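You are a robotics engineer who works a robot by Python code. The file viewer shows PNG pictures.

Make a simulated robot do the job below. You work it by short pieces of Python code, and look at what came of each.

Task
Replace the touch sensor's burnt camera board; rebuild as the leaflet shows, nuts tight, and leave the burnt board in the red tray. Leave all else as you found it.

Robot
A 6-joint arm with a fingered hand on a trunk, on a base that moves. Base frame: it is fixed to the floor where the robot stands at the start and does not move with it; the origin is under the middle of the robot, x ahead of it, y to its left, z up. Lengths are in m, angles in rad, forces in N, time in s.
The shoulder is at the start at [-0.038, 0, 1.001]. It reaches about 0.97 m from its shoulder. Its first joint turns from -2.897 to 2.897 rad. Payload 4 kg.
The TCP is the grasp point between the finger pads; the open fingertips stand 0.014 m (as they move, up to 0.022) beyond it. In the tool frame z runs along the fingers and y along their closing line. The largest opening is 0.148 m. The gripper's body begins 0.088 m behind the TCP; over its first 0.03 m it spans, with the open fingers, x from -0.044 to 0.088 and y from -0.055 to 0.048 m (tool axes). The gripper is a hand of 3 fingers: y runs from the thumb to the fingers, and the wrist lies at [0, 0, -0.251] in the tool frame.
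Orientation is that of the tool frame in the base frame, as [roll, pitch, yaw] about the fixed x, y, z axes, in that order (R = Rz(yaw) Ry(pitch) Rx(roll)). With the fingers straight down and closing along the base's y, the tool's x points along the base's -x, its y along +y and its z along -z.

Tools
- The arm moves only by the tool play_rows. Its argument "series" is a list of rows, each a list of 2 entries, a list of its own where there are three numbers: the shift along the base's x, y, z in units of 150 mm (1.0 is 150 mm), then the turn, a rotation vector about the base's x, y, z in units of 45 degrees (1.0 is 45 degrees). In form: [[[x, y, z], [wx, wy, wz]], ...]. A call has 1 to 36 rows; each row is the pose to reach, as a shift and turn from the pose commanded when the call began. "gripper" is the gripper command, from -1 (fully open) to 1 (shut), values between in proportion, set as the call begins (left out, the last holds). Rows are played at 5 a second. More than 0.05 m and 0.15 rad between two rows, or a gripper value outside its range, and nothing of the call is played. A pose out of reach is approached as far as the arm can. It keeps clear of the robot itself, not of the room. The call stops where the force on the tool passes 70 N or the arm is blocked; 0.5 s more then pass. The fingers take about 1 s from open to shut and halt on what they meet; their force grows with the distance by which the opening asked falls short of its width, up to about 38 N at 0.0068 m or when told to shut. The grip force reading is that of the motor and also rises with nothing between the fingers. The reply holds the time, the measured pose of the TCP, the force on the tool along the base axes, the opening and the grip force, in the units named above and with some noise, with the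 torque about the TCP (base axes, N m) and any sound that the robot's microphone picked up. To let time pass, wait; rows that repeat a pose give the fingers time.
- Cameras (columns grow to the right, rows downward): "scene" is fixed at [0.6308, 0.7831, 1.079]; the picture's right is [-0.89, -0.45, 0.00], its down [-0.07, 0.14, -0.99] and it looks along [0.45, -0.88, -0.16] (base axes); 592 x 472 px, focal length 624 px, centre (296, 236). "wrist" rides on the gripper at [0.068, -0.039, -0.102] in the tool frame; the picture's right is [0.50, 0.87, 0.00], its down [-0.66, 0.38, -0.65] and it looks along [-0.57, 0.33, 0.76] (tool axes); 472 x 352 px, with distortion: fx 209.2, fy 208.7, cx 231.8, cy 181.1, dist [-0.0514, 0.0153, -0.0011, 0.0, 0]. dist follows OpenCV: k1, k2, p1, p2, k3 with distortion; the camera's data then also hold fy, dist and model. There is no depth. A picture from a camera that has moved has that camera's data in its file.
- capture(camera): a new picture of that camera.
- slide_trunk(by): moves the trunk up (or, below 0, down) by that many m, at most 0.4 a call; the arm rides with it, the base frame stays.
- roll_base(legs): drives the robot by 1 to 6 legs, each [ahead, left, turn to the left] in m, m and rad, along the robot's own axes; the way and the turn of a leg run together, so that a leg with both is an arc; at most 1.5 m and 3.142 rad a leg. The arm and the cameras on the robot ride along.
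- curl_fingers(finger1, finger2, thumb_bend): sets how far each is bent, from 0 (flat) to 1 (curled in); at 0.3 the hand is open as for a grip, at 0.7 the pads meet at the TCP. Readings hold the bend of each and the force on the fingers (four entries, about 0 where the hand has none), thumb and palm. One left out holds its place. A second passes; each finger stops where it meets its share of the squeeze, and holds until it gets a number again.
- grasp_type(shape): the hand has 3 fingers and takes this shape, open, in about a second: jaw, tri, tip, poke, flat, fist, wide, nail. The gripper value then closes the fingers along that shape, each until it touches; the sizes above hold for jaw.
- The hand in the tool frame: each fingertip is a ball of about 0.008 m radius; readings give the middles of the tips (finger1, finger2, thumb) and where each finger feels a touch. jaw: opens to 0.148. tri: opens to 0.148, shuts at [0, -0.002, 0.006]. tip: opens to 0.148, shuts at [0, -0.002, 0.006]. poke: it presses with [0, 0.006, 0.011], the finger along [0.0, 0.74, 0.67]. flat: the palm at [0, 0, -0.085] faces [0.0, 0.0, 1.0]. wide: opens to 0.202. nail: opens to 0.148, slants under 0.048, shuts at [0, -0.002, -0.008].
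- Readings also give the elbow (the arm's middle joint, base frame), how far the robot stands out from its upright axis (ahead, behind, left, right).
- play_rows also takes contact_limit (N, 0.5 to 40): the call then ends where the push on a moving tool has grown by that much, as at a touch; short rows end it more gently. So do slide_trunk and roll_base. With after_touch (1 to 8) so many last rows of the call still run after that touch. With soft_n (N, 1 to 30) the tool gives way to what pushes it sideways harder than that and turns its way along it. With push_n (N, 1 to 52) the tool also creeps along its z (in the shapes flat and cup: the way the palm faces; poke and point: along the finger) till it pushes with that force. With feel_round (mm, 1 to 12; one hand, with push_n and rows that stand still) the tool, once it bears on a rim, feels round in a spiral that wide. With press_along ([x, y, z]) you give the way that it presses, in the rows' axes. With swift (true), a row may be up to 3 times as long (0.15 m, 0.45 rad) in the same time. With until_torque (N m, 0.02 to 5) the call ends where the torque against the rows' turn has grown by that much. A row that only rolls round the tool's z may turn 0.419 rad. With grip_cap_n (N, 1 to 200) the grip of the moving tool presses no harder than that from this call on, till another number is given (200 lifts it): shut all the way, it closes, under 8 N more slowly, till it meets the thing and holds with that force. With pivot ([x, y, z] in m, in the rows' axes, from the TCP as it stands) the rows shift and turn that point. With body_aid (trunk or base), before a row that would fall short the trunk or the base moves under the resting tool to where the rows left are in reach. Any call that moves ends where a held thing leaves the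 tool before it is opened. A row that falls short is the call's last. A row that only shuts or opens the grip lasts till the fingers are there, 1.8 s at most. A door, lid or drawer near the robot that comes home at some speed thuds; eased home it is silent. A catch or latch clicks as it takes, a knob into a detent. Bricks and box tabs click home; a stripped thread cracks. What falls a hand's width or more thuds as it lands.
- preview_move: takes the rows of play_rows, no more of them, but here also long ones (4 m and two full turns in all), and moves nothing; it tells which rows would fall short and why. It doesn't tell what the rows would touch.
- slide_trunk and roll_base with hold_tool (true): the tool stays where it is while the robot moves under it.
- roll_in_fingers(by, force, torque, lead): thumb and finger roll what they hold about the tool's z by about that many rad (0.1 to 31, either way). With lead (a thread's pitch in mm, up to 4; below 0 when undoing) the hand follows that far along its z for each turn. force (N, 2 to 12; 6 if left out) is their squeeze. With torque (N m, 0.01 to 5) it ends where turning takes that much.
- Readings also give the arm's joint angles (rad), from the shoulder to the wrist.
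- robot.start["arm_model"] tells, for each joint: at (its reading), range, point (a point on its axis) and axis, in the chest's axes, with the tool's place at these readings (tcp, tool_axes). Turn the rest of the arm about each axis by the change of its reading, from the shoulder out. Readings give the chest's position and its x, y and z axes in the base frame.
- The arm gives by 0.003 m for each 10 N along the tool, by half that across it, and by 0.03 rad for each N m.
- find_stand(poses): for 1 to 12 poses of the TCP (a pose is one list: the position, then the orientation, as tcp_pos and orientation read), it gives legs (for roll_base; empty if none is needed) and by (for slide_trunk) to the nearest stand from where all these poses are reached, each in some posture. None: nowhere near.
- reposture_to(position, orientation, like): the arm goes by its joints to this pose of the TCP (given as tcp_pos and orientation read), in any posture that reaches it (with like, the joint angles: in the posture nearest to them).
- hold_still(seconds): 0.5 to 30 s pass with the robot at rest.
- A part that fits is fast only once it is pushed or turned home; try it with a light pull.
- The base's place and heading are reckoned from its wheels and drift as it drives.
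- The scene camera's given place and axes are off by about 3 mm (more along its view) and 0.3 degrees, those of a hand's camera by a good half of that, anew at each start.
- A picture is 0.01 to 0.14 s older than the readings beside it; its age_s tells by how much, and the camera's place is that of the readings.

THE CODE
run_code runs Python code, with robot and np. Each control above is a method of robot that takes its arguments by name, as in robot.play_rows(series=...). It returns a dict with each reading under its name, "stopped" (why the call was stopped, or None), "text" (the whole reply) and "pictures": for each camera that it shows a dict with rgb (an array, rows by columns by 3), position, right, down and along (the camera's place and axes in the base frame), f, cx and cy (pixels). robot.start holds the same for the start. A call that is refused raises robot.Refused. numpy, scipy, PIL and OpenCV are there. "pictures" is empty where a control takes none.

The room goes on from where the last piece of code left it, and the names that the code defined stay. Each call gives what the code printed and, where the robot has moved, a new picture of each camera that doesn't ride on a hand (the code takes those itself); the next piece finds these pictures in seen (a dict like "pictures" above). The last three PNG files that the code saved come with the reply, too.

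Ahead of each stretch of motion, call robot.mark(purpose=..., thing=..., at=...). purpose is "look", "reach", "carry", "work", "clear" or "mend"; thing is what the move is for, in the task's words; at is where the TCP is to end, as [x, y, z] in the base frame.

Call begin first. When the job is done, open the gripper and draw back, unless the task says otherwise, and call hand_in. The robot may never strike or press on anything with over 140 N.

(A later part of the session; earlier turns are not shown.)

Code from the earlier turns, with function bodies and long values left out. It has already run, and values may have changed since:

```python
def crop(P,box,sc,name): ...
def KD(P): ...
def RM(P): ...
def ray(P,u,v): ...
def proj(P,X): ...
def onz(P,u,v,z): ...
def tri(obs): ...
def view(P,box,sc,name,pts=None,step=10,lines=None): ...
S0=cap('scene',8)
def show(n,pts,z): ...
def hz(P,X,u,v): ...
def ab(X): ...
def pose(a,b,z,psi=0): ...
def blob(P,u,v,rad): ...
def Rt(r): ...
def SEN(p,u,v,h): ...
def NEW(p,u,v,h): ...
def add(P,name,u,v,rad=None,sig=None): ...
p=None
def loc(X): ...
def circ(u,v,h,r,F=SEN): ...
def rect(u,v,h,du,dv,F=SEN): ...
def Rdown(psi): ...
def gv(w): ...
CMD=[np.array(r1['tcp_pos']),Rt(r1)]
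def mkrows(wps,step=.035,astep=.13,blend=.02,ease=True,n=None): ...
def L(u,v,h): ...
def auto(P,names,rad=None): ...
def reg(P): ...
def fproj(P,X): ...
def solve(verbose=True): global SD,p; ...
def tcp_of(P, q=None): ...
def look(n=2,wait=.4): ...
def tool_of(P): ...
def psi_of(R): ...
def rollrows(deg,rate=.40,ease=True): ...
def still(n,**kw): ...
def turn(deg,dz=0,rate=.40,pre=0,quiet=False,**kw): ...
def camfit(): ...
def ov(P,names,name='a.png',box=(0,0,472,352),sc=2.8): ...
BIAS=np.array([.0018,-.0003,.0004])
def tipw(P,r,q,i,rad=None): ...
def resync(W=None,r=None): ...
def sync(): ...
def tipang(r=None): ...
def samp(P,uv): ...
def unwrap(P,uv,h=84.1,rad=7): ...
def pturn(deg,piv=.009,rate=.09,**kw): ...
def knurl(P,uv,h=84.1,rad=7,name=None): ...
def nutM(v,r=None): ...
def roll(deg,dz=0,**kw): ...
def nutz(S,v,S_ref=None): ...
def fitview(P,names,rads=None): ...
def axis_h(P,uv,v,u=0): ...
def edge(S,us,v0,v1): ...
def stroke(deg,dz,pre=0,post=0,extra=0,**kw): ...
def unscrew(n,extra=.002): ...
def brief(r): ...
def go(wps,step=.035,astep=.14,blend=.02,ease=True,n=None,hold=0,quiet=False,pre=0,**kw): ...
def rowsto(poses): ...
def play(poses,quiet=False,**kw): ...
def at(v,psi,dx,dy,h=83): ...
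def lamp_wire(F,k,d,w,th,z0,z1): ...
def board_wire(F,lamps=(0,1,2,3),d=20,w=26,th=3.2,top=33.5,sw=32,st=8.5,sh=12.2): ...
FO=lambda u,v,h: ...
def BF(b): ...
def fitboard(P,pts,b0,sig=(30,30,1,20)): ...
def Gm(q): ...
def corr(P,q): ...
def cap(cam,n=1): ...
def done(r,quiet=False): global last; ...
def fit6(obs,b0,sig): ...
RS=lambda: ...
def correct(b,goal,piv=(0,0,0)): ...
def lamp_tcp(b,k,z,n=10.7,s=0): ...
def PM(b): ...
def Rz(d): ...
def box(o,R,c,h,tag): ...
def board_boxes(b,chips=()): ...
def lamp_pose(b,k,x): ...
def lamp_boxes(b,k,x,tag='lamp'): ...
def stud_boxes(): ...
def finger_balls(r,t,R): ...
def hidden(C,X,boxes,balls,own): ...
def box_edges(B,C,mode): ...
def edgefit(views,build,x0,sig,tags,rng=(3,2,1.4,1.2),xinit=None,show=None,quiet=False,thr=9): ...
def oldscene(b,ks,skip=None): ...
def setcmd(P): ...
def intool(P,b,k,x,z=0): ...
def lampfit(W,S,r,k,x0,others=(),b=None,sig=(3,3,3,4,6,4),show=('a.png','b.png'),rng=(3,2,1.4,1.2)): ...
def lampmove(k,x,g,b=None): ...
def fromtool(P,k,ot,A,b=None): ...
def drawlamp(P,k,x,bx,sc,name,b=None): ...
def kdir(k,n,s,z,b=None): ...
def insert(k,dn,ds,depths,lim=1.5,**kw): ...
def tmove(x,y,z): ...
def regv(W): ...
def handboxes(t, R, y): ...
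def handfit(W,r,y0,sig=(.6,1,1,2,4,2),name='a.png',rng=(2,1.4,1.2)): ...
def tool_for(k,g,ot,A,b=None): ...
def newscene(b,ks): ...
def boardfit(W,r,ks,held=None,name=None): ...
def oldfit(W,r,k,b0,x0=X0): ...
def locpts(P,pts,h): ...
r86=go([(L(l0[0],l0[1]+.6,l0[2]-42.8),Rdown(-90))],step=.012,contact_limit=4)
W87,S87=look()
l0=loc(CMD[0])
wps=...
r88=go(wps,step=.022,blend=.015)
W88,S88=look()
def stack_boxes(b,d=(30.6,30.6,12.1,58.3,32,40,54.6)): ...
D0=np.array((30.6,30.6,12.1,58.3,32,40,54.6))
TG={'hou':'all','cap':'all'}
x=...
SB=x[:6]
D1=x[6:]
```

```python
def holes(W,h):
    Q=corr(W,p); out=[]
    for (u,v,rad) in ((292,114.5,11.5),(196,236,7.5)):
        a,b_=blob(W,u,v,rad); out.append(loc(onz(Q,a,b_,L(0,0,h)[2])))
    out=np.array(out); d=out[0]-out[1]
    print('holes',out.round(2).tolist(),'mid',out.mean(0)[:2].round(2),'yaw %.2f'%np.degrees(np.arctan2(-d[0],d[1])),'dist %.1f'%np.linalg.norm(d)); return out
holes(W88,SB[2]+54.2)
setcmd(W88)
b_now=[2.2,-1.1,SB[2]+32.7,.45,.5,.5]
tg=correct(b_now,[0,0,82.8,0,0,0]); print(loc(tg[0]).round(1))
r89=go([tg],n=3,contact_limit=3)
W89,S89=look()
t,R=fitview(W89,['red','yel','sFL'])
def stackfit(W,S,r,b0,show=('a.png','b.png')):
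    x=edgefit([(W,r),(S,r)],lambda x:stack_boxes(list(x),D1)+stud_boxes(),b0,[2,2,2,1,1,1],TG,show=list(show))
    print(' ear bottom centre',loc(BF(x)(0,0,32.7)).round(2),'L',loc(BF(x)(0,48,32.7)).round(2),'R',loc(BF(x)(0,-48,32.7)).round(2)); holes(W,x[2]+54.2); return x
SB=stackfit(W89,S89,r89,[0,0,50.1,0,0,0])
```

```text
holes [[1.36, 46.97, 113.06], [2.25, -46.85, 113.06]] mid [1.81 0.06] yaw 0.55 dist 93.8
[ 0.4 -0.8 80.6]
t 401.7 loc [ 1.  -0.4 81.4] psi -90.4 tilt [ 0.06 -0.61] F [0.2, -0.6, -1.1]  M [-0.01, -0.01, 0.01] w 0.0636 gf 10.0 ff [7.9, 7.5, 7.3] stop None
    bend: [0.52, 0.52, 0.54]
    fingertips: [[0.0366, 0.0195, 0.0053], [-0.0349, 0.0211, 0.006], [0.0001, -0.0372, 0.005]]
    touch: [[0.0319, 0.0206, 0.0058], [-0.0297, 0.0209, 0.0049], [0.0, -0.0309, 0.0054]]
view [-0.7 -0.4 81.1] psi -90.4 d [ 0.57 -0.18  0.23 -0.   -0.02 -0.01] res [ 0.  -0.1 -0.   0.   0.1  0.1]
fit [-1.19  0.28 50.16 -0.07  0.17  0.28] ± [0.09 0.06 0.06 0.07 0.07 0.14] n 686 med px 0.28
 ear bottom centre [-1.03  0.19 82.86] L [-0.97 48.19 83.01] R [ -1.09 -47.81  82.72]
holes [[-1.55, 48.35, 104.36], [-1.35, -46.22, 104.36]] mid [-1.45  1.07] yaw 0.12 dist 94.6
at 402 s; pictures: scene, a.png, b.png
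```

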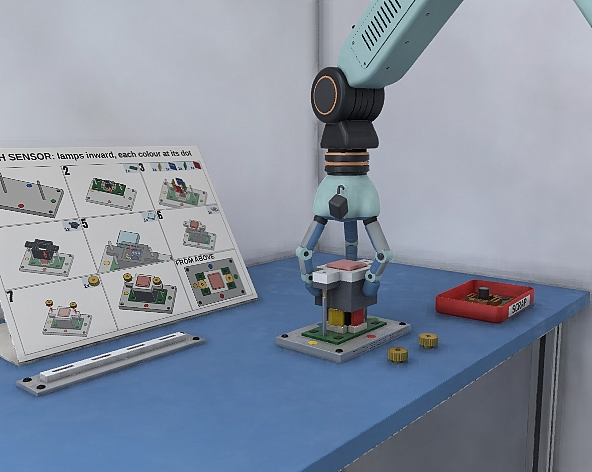

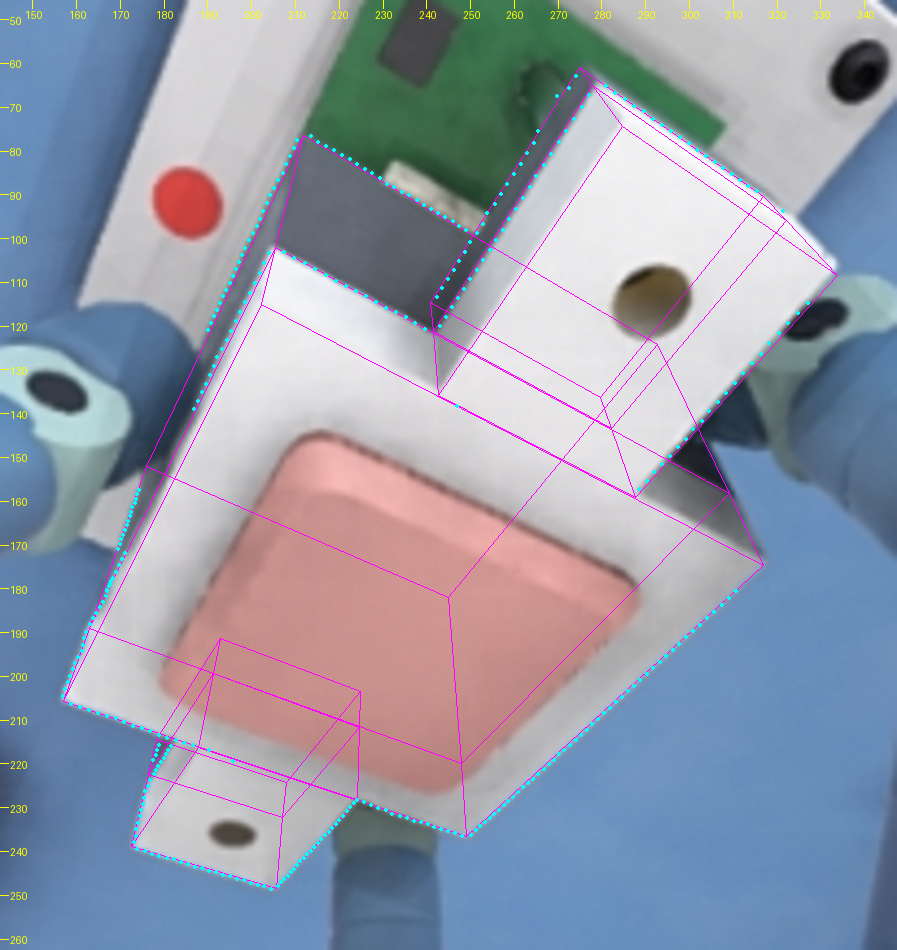

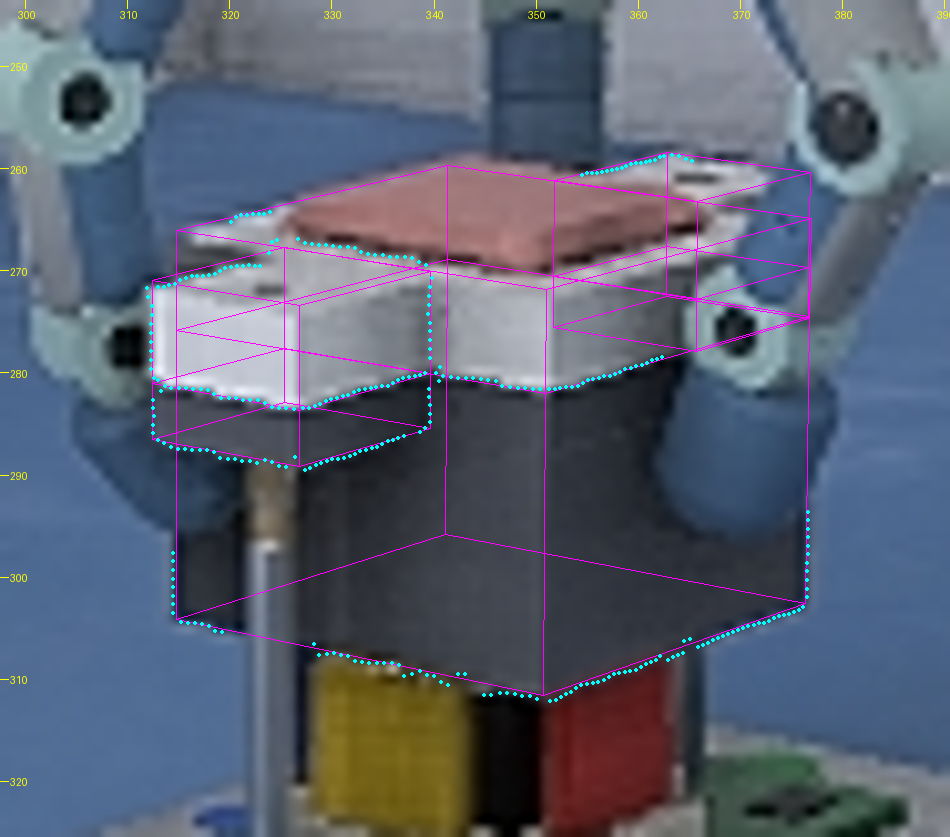

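```python
P0=CMD[0].copy()
def ldir(u,v,h): return L(u,v,h)-L(0,0,0)
robot.mark(purpose='carry',thing='housing with its clear block and cap',at=[float(a) for a in P0+ldir(.9,-.2,-35)])
ds=[.2,.9,1.8,2.8,4,5.5,7.3,9.2,11.2,13.7,17,20.5,23.5,26,28.5,31,33,34.4,35.4,36.2]
r90=play([(P0+ldir(.9,-.2,-d),CMD[1]) for d in ds],contact_limit=4)
W90,S90=look()
t,R=fitview(W90,['red','yel','sFL'])
view(S90,(290,260,410,360),8,'c.png')
SB=stackfit(W90,S90,r90,[0,0,loc(t)[2]-31,0,0,0])
```

```text
t 406.3 loc [-0.1  0.1 48.1] psi -90.4 tilt [-0.03 -0.47] F [0.9, -0.3, -0.4]  M [0.05, 0.0, 0.0] w 0.064 gf 9.4 ff [7.8, 8.0, 7.0] stop stopped in row 20: the force on the tool changed by as much as was asked; the commanded pose now lies on the row's line, as far along as the tool got
    bend: [0.52, 0.52, 0.54]
    fingertips: [[0.0366, 0.0195, 0.0053], [-0.0359, 0.019, 0.005], [0.0001, -0.0372, 0.005]]
    touch: [[0.0322, 0.0194, 0.0047], [-0.03, 0.019, 0.0051], [-0.0001, -0.0307, 0.0051]]
view [-0.7 -0.9 47.2] psi -90.4 d [-0.14  0.41  0.63  0.01 -0.   -0.02] res [-0.2 -0.2  0.1  0.1  0.1  0. ]
fit [-1.18  0.02 16.6  -0.56 -0.34  0.31] ± [0.06 0.07 0.06 0.06 0.08 0.11] n 645 med px 0.30
 ear bottom centre [-1.    0.21 49.3 ] L [-0.52 48.21 49.01] R [ -1.47 -47.78  49.58]
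holes [[1.13, 48.61, 70.8], [-0.11, -48.2, 70.8]] mid [0.51 0.2 ] yaw -0.73 dist 96.8
at 406 s; pictures: scene, c.png, a.png, b.png
```

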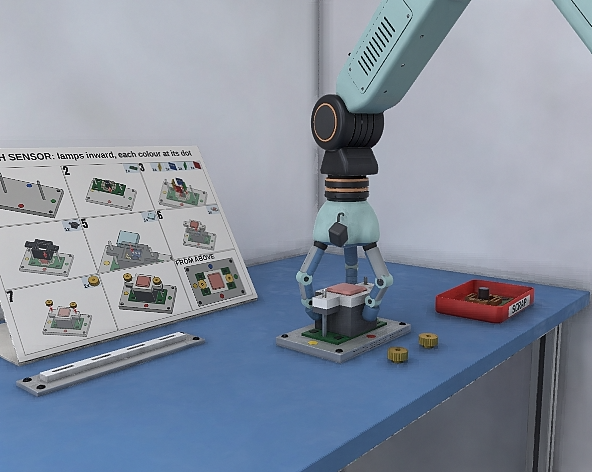

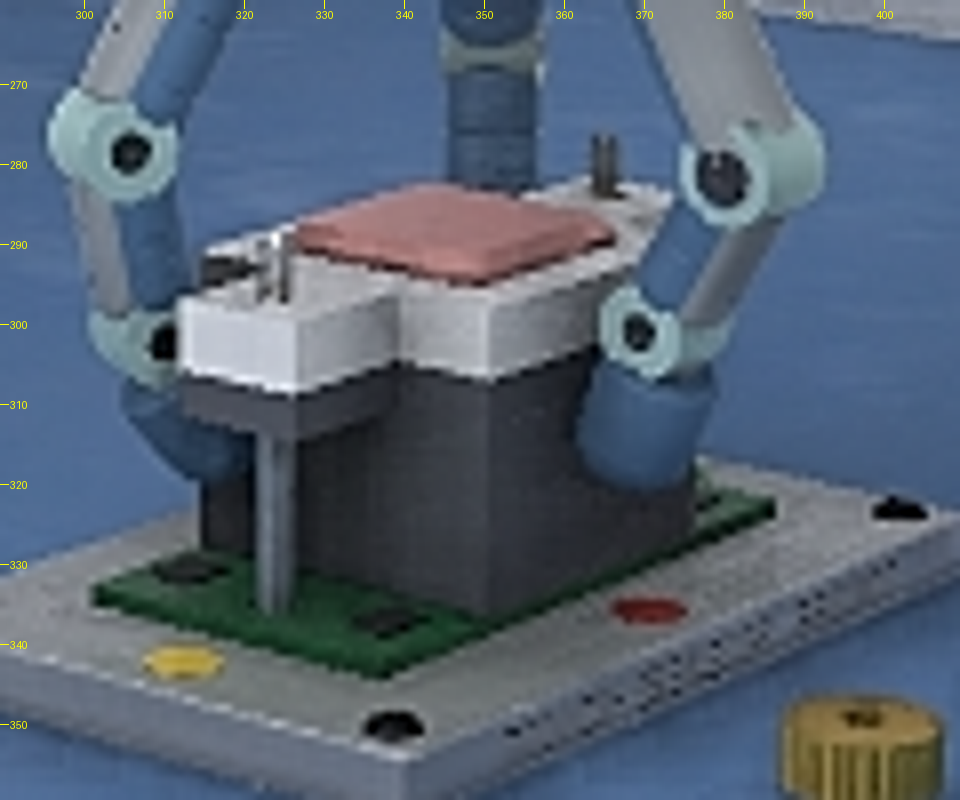

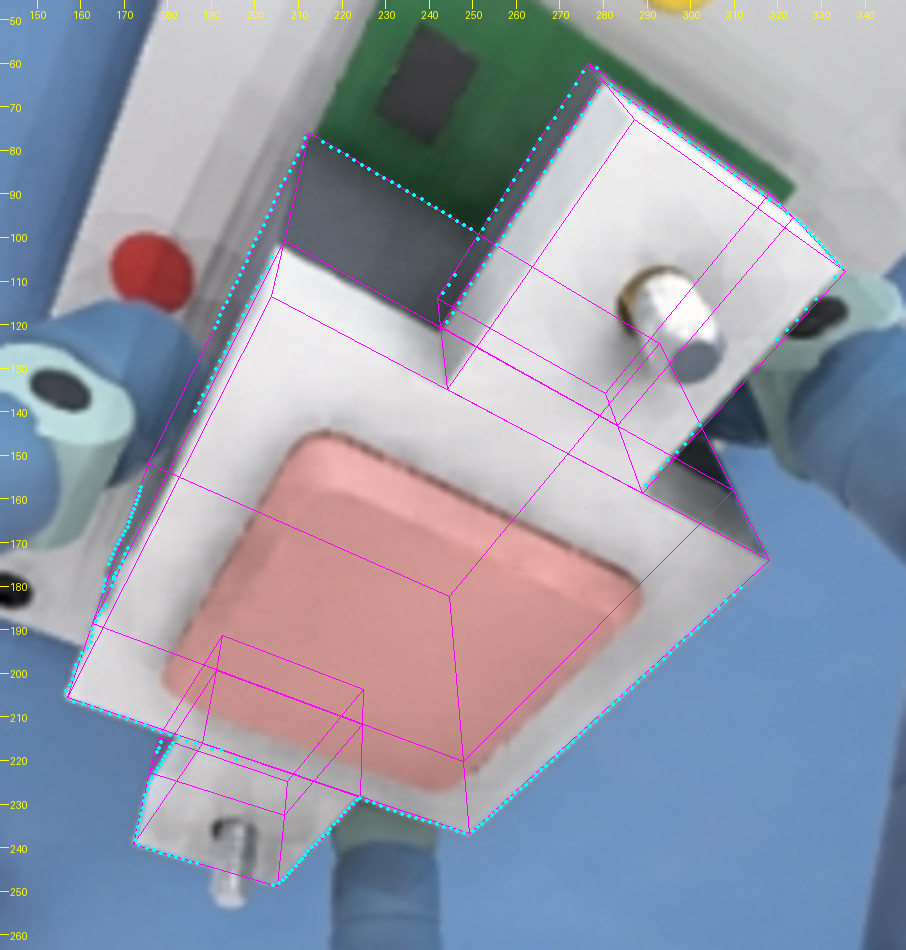

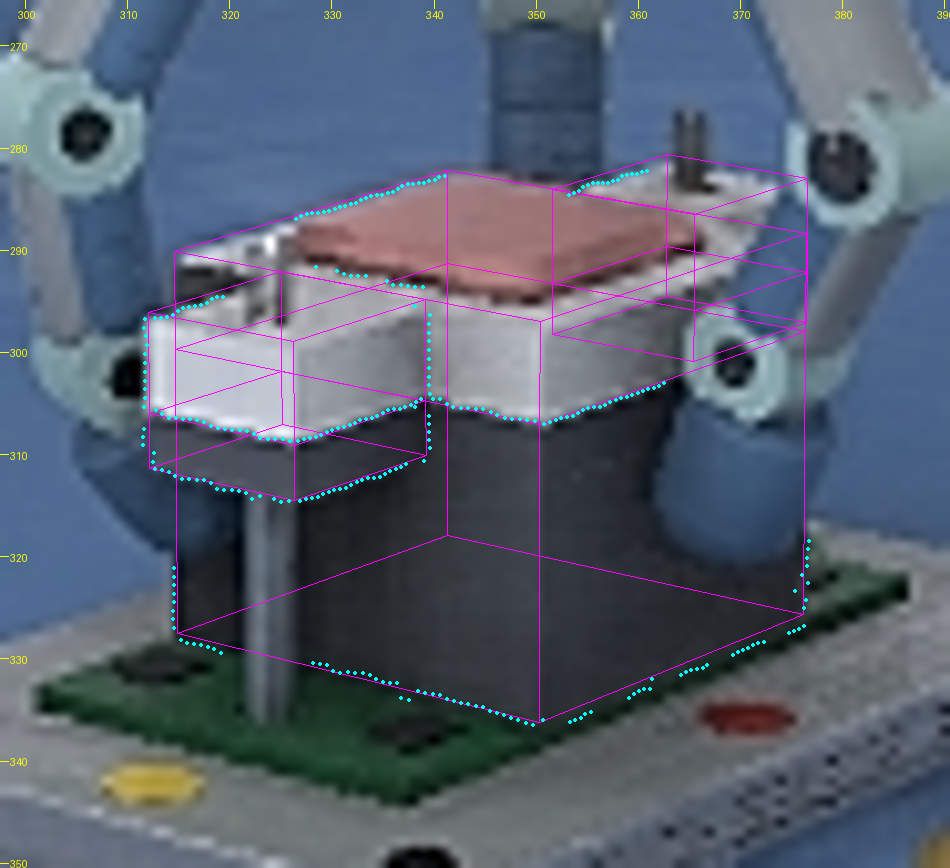

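```python
x0=edgefit([(S0,None)],lambda x:stack_boxes(list(x),D1)+stud_boxes(),[0,0,16,0,0,0],[1,.5,2,.5,.5,.5],{'hou':'all'})
x1=edgefit([(S90,r90)],lambda x:stack_boxes(list(x),D1)+stud_boxes(),[0,0,16,0,0,0],[1,.5,2,.5,.5,.5],{'hou':'all'})
view(S0,(290,260,410,360),8,'a.png')
print(BIAS)
```

```text
fit [-7.23 10.96 16.42 -0.5   2.7   0.09] ± [1.72 2.33 0.95 0.47 0.25 0.33] n 181 med px 0.22
fit [-0.71  0.1  13.67 -2.3   1.92 -1.07] ± [0.47 0.52 0.34 0.51 0.28 0.47] n 146 med px 0.27
[ 0.0018 -0.0003  0.0004]
at 406 s; pictures: a.png
```

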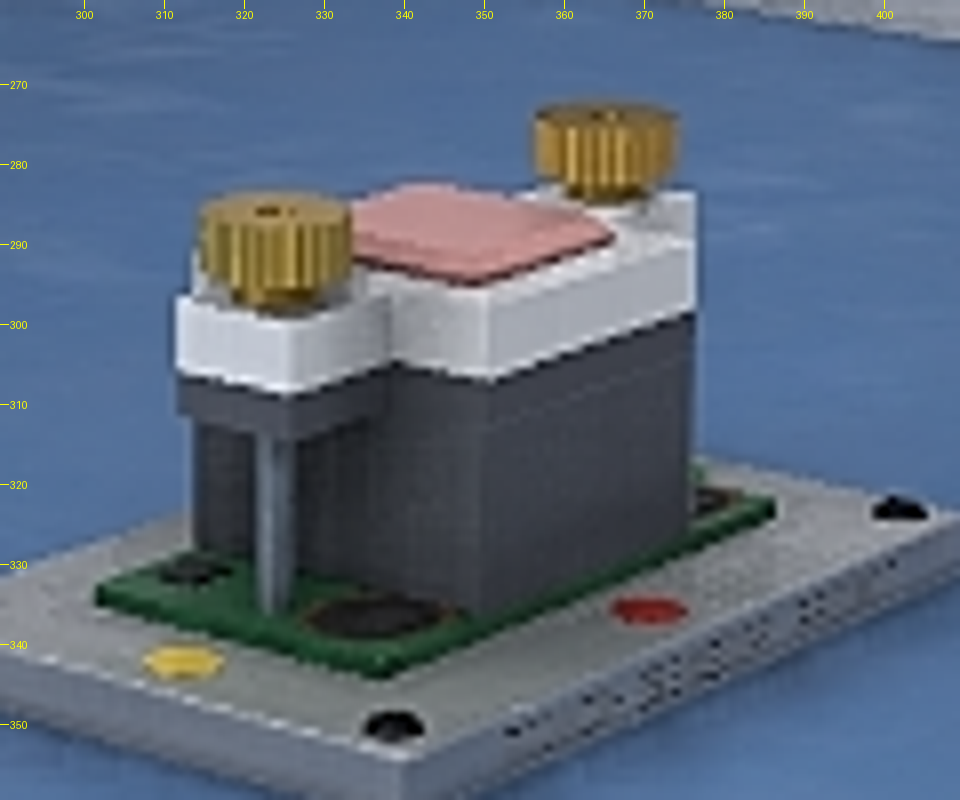

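```python
setcmd(W90)
robot.mark(purpose='clear',thing='housing with its clear block and cap',at=[float(a) for a in L(-3,-1,104)])
r91=go([(L(-.7,-.9,85),Rdown(-90.4)),(L(-3,-1,104),Rdown(-90))],pre=3,gripper=gv(.086),step=.03)
robot.mark(purpose='reach',thing='right nut',at=[float(a) for a in L(-105.5,-44,15)])
wps=[(L(-55,-22,106),Rdown(-30)),(L(-104,-44,72),Rdown(25)),(L(-105.5,-44,40),Rdown(35))]
rows=mkrows(wps,.035,.145,.02,True,None); print(len(rows))
pv=robot.preview_move(series=rows); print(pv['text'][:300])
if 'every row is in reach' in pv['text']:
    r92=go(wps,astep=.145,gripper=gv(.04)); print(r92['joint angles'])
    W92,S92=look(); regv(W92)
    view(S92,(290,260,450,380),6,'a.png')
    view(W92,(0,0,472,352),2,'b.png',step=0)
```

```text
t 408.8 loc [ -1.4   0.4 103.9] psi -89.9 tilt [ 0.01 -0.12] F [0.0, -0.4, 0.1]  M [0.02, 0.03, -0.02] w 0.0853 gf 0.0 ff [0.0, 0.0, 0.0] stop None
    bend: [0.47, 0.47, 0.47]
    fingertips: [[0.0444, 0.0267, 0.0063], [-0.0431, 0.0247, 0.0055], [0.0003, -0.0513, 0.0056]]
19
every row is in reach
fingertips at the last pose, as now bent (base frame): [[0.8, -0.008, 0.835], [0.882, 0.023, 0.835], [0.868, -0.064, 0.835]]
t 412.9 loc [-105.1  -44.7   40. ] psi 35.0 tilt [0.44 0.13] F [-0.8, 1.0, -0.4]  M [0.04, 0.02, 0.02] w 0.0393 gf 0.0 ff [0.0, 0.1, 0.0] stop None
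    bend: [0.59, 0.6, 0.59]
    fingertips: [[0.0241, 0.0141, 0.006], [-0.0244, 0.0144, 0.0056], [0.0, -0.028, 0.0062]]
[0.606, 0.166, 0.0, 2.159, 0.192, 0.66, -2.693]
at 413 s; pictures: scene, a.png, b.png
```

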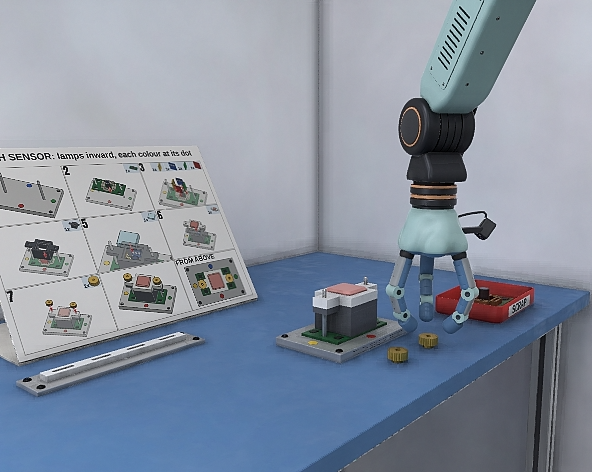

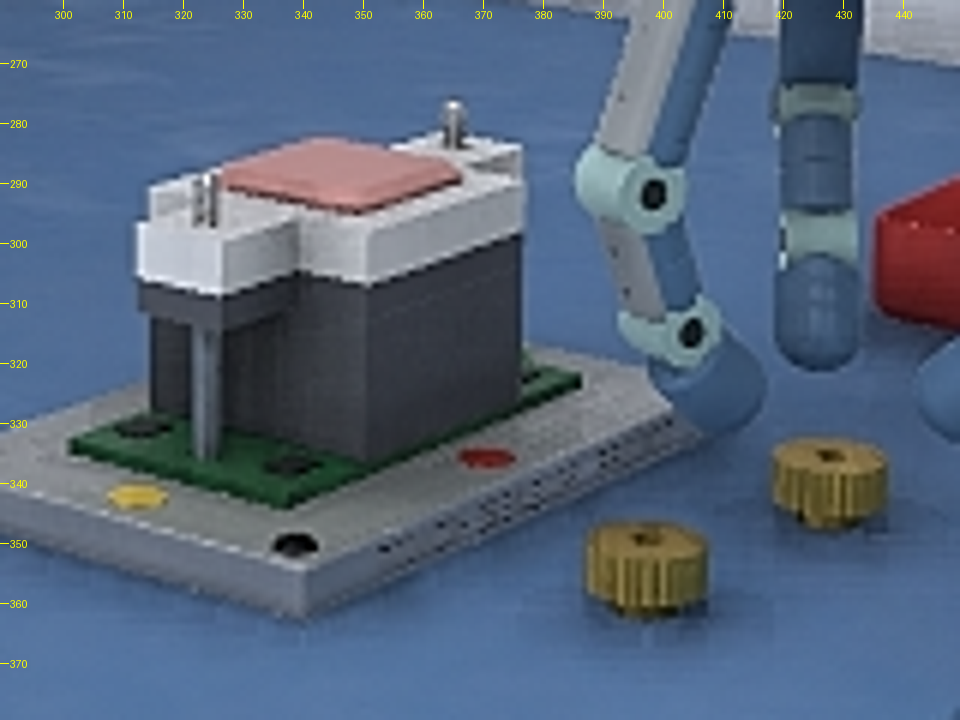

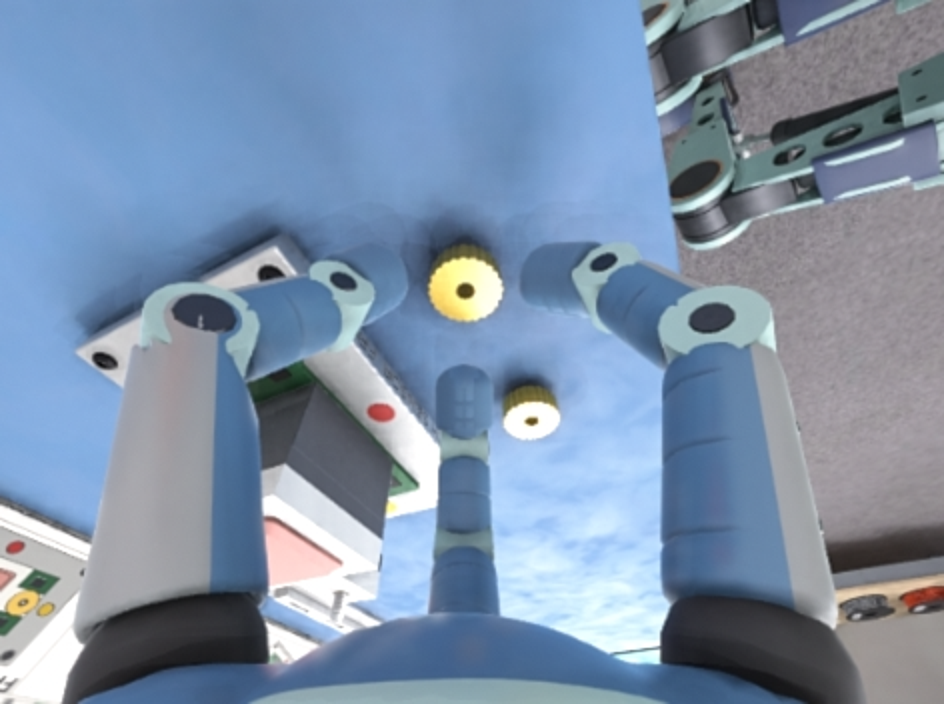

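```python
def nutintool(W,u,v,h,rad=6.5):
    a,b_=blob(W,u,v,rad); Q=corr(W,p); X=onz(Q,a,b_,L(0,0,h)[2]); t,R=tool_of(W)
    d=R.T@(X-t)*1000; print('hole px',a,b_,'loc',loc(X).round(1),'tool',d.round(1),'tcp',loc(t).round(1)); return X,d
X,d=nutintool(W92,232.5,145,14.1)
fitview(W92,['red','sNR','sNL'] if False else ['red','sNR'])
X,d=nutintool(W92,232.5,145,14.1)
setcmd(W92)
lx=loc(X)
r93=go([(L(lx[0],lx[1],15.8),Rdown(35))],step=.012,contact_limit=3)
W93,S93=look(); regv(W93)
X,d=nutintool(W93,232,168,14.1,8)
view(W93,(170,110,300,220),7,'b.png')
```

```text
hole px 232.17 145.03 loc [-104.7  -42.    14.1] tool [-0.8  1.1 26.1] tcp [-104.9  -43.5   40.2]
view [-106.3  -45.1   39.5] psi 35.0 d [-1.68 -1.17 -0.61 -0.03  0.03  0.02] res [ 1.3 -0.3 -0.5  0. ]
hole px 232.17 145.03 loc [-106.3  -44.    14.1] tool [-0.5  0.8 25.4] tcp [-106.3  -45.1   39.5]
t 414.4 loc [-104.4  -42.7   15.3] psi 34.9 tilt [-0.12 -0.01] F [-0.2, 0.3, 0.1]  M [0.0, 0.06, -0.01] w 0.0393 gf 0.0 ff [0.1, 0.0, 0.0] stop None
    bend: [0.59, 0.6, 0.59]
    fingertips: [[0.0241, 0.0141, 0.006], [-0.0244, 0.0144, 0.0056], [0.0, -0.028, 0.0062]]
hole px 232.04 163.21 loc [-107.   -42.6   14.1] tool [ 0.7 -0.   1.9] tcp [-106.4  -42.2   16. ]
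at 414 s; pictures: scene, b.png
```

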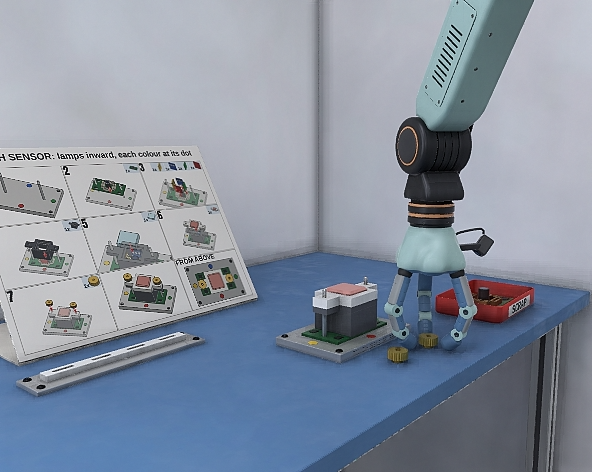

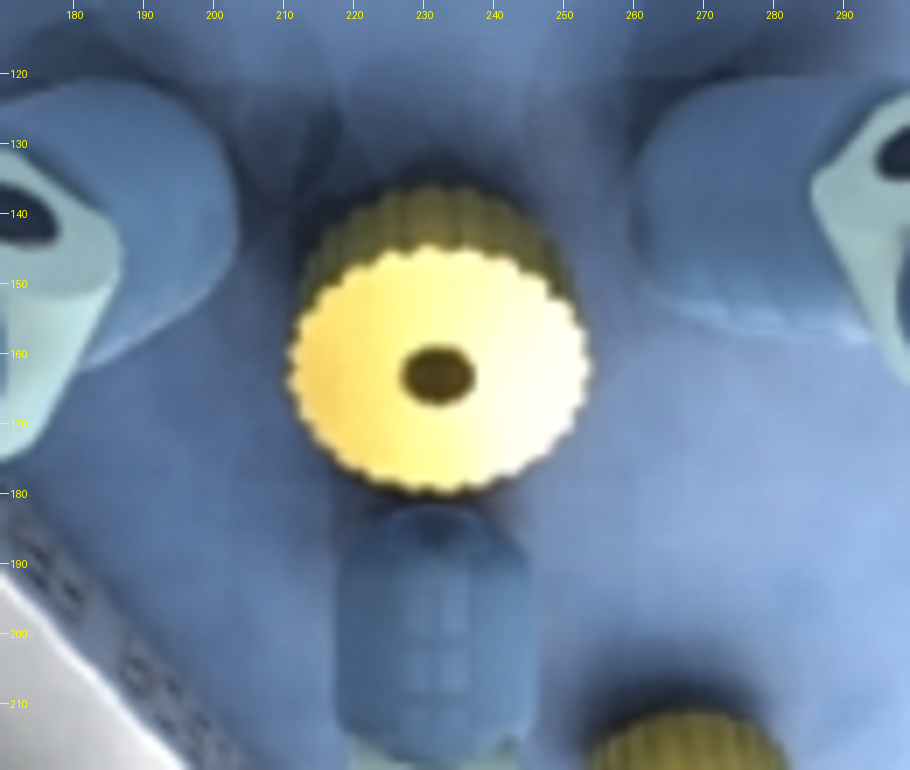

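```python
r94=still(5,gripper=1,grip_cap_n=7)
W94,_=look(1,.1); regv(W94); nutintool(W94,232,163,14.1,8)
if r94['gripper_width']>.015:
    robot.mark(purpose='carry',thing='right nut',at=[float(a) for a in L(0,-48,90)])
    l0=loc(CMD[0])
    wps=[(L(l0[0],l0[1],70),Rdown(37)),(L(-75,-45,112),Rdown(42)),(L(0,-48,112),Rdown(47)),(L(0,-48,100),Rdown(47))]
    rows=mkrows(wps,.03,.145,.015,True,None); print(len(rows))
    pv=robot.preview_move(series=rows); print(pv['text'][:300])
    if 'every row is in reach' in pv['text']:
        r95=go(wps,step=.03,blend=.015); print(r95['joint angles'])
        W95,S95=look(); regv(W95)
        view(S95,(330,230,410,310),12,'a.png')
        view(W95,(0,0,472,352),2,'b.png',step=0)
```

```text
t 416.1 loc [-104.4  -42.9   15.5] psi 34.9 tilt [-0.01  0.03] F [-0.7, 0.3, -0.5] [-0.13, -0.11, 0.2] M [-0.02, 0.03, 0.0] w 0.02 gf 5.3 ff [4.5, 4.1, 4.9] stop None
    bend: [0.64, 0.64, 0.65]
    fingertips: [[0.0159, 0.0104, 0.0056], [-0.0161, 0.0096, 0.0062], [0.0001, -0.017, 0.0049]]
    touch: [[0.0116, 0.0057, 0.006], [-0.011, 0.0057, 0.0063], [0.0006, -0.0111, 0.006]]
hole px 232.29 164.3 loc [-105.3  -40.    14.1] tool [-0.5  0.9  2.7] tcp [-105.2  -41.    16.8]
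8
every row is in reach
fingertips at the last pose, as now bent (base frame): [[0.933, -0.045, 0.895], [0.961, -0.029, 0.895], [0.962, -0.059, 0.895]]
t 418.2 loc [  3.9 -47.8 100.9] psi 47.0 tilt [0.07 0.  ] F [0.0, 0.0, 0.4]  M [0.02, 0.0, 0.01] w 0.0194 gf 5.0 ff [5.0, 3.8, 5.0] stop None
    bend: [0.64, 0.65, 0.65]
    fingertips: [[0.0159, 0.0089, 0.0059], [-0.0146, 0.0095, 0.0059], [0.0001, -0.017, 0.0049]]
    touch: [[0.0121, 0.0061, 0.006], [-0.0115, 0.0059, 0.0065], [0.0008, -0.011, 0.0061]]
[0.543, 0.281, 0.0, 1.735, 0.126, 0.958, -2.761]
at 418 s; pictures: scene, a.png, b.png
```

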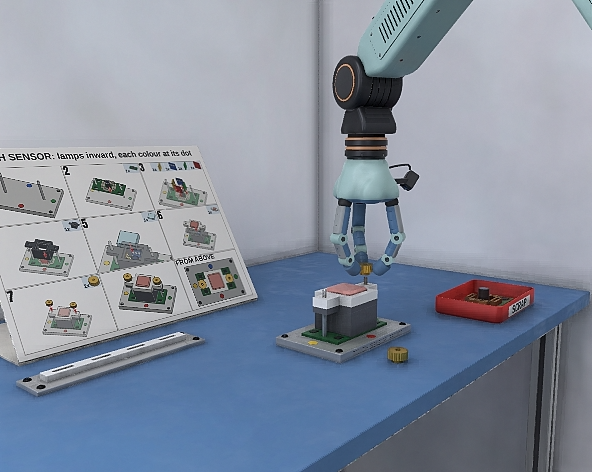

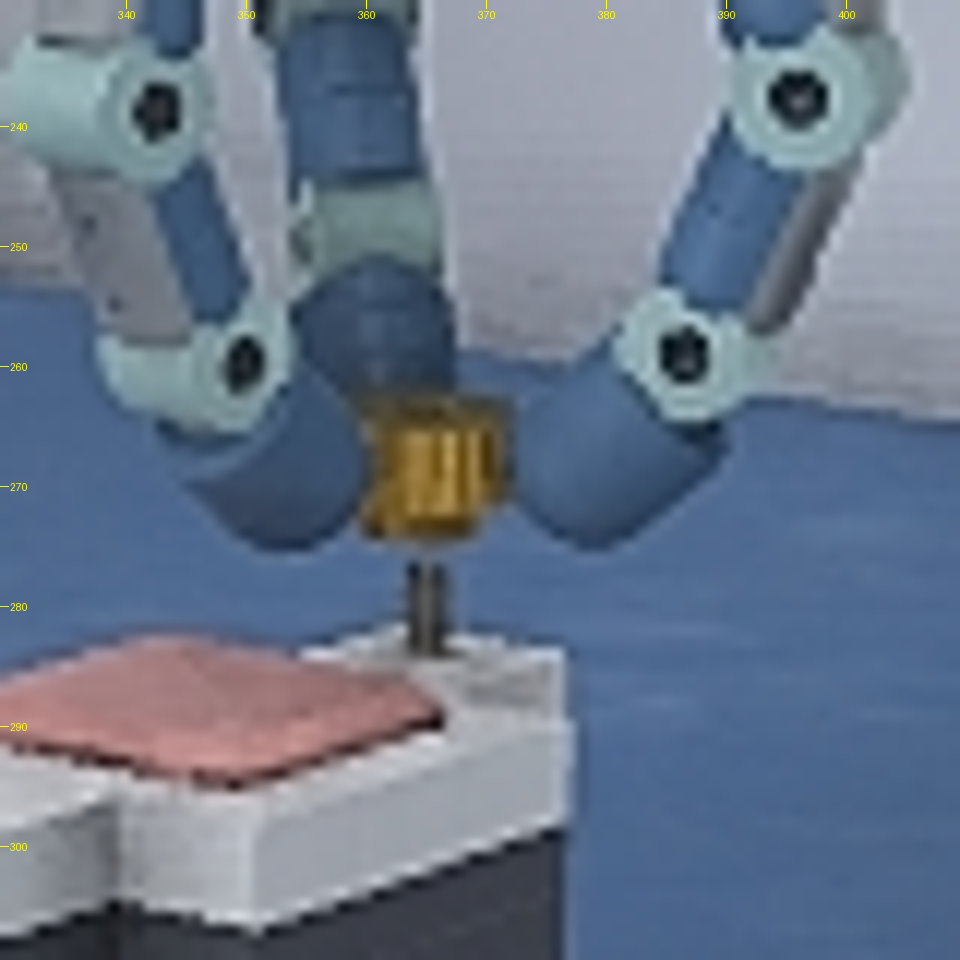

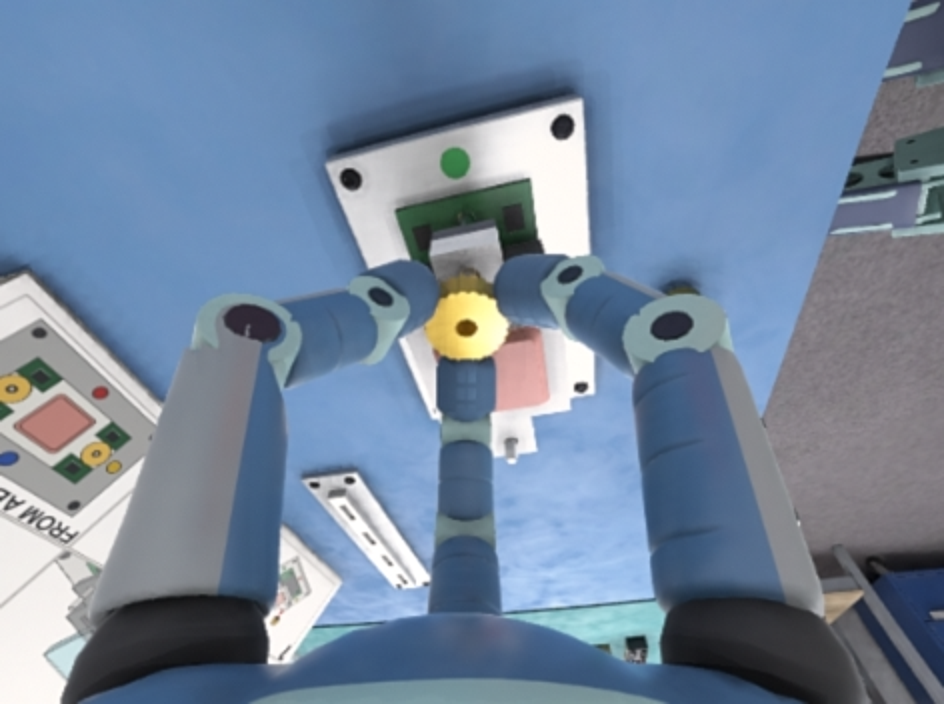

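```python
t,R=fitview(W95,['grn','sNR','sFR','sNL'])
hn=loc(t)[2]-1.6
X,d=nutintool(W95,232.5,163.5,hn,8)
Qs=corr(S95,p)
print('scene px of nut bottom',fproj(Qs,X-[0,0,.014]).round(2),'top',fproj(Qs,X).round(2),'stud top',fproj(Qs,L(0,-48,80.5)).round(2),'stud foot',fproj(Qs,L(0,-48,70)).round(2))
Qw=corr(W95,p)
circ=lambda Q,c,r:[fproj(Q,c+r/1000*np.array([np.cos(a),np.sin(a),0])) for a in np.linspace(0,2*np.pi,25)]
view(W95,(200,105,270,190),12,'b.png',lines=[circ(Qw,L(0,-48,70),3.5),circ(Qw,L(0,-48,80.5),2.7),circ(Qw,X,12.3),circ(Qw,X-[0,0,.01],12.3)])
view(S95,(350,255,380,290),28,'a.png',lines=[circ(Qs,L(0,-48,70),3.5),circ(Qs,L(0,-48,80.5),2.7),circ(Qs,X,12.3),circ(Qs,X-[0,0,.01],12.3),circ(Qs,X-[0,0,.014],7)])
```

```text
view [  1.9 -47.1  99.6] psi 47.1 d [-0.23 -0.84  0.04 -0.03  0.   -0.01] res [ 0.1 -0.1  0.3  0.1 -0.4  0.1 -0.1 -0.2]
hole px 232.59 163.63 loc [  1.2 -47.5  98. ] tool [0.7 0.3 1.6] tcp [  1.9 -47.1  99.6]
scene px of nut bottom [364.17 273.67] top [364.29 264.15] stud top [365.03 276.12] stud foot [364.94 283.23]
at 418 s; pictures: b.png, a.png
```

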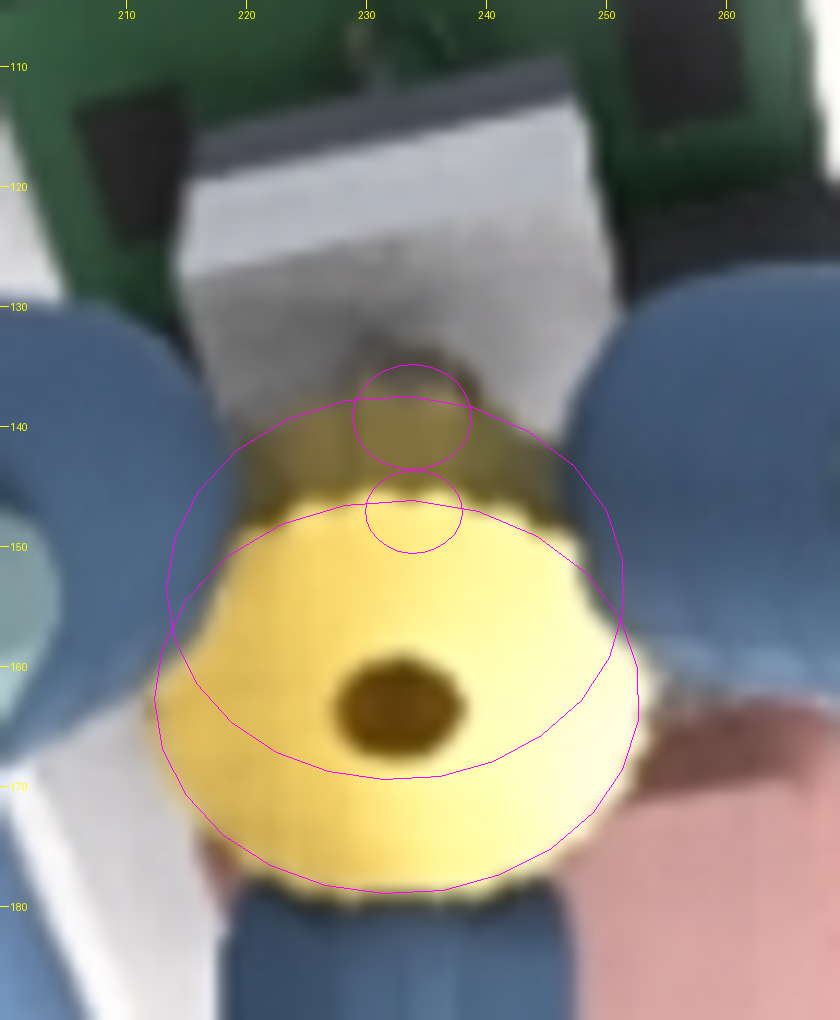

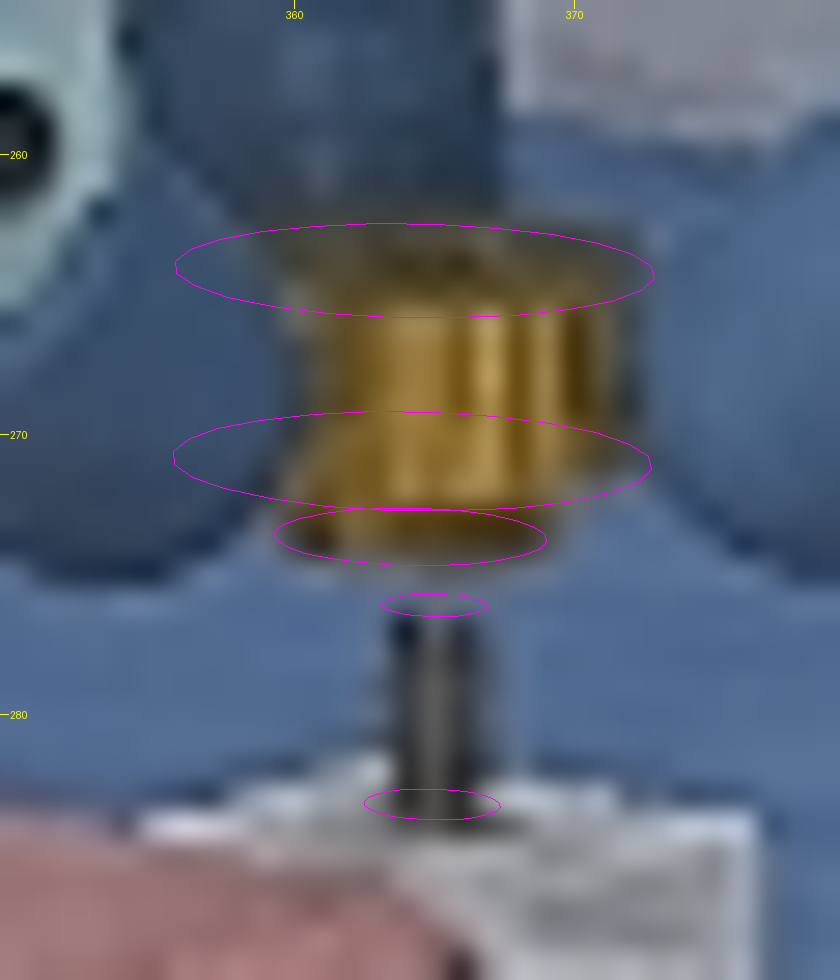

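```python
setcmd(W95); P0=CMD[0].copy()
r96=play([(P0+ldir(-1.1,-.4,-d),CMD[1]) for d in [.8,2,3,4,5,6.2,7.5,8.7,9.7,10.5,11.2,11.9]],contact_limit=2.5)
W96,S96=look()
t,R=fitview(W96,['grn','sNR','sFR','sNL'])
X,d=nutintool(W96,232.5,163.5,loc(t)[2]-1.6,8)
view(W96,(200,105,270,190),12,'b.png')
view(S96,(340,250,390,300),18,'a.png')
```

```text
t 421.1 loc [ -0.3 -45.7  90.2] psi 47.0 tilt [ 0.13 -0.09] F [0.7, -0.5, -0.8]  M [-0.03, 0.0, -0.02] w 0.0201 gf 4.7 ff [5.6, 4.6, 7.0] stop None
    bend: [0.64, 0.65, 0.65]
    fingertips: [[0.0159, 0.0089, 0.0059], [-0.0145, 0.0081, 0.0053], [0.0008, -0.0185, 0.0067]]
    touch: [[0.0117, 0.0049, 0.0063], [-0.0101, 0.0054, 0.0048], [0.0002, -0.011, 0.0052]]
view [ -0.1 -46.5  89.8] psi 47.0 d [ 0.26 -0.28  0.24 -0.01 -0.01 -0.01] res [ 0.  -0.1  0.2  0.1 -0.2  0.1 -0.1 -0.1]
hole px 231.38 163.36 loc [ -0.2 -47.1  88.2] tool [ 0.5 -0.4  1.6] tcp [ -0.1 -46.5  89.8]
at 421 s; pictures: scene, b.png, a.png
```

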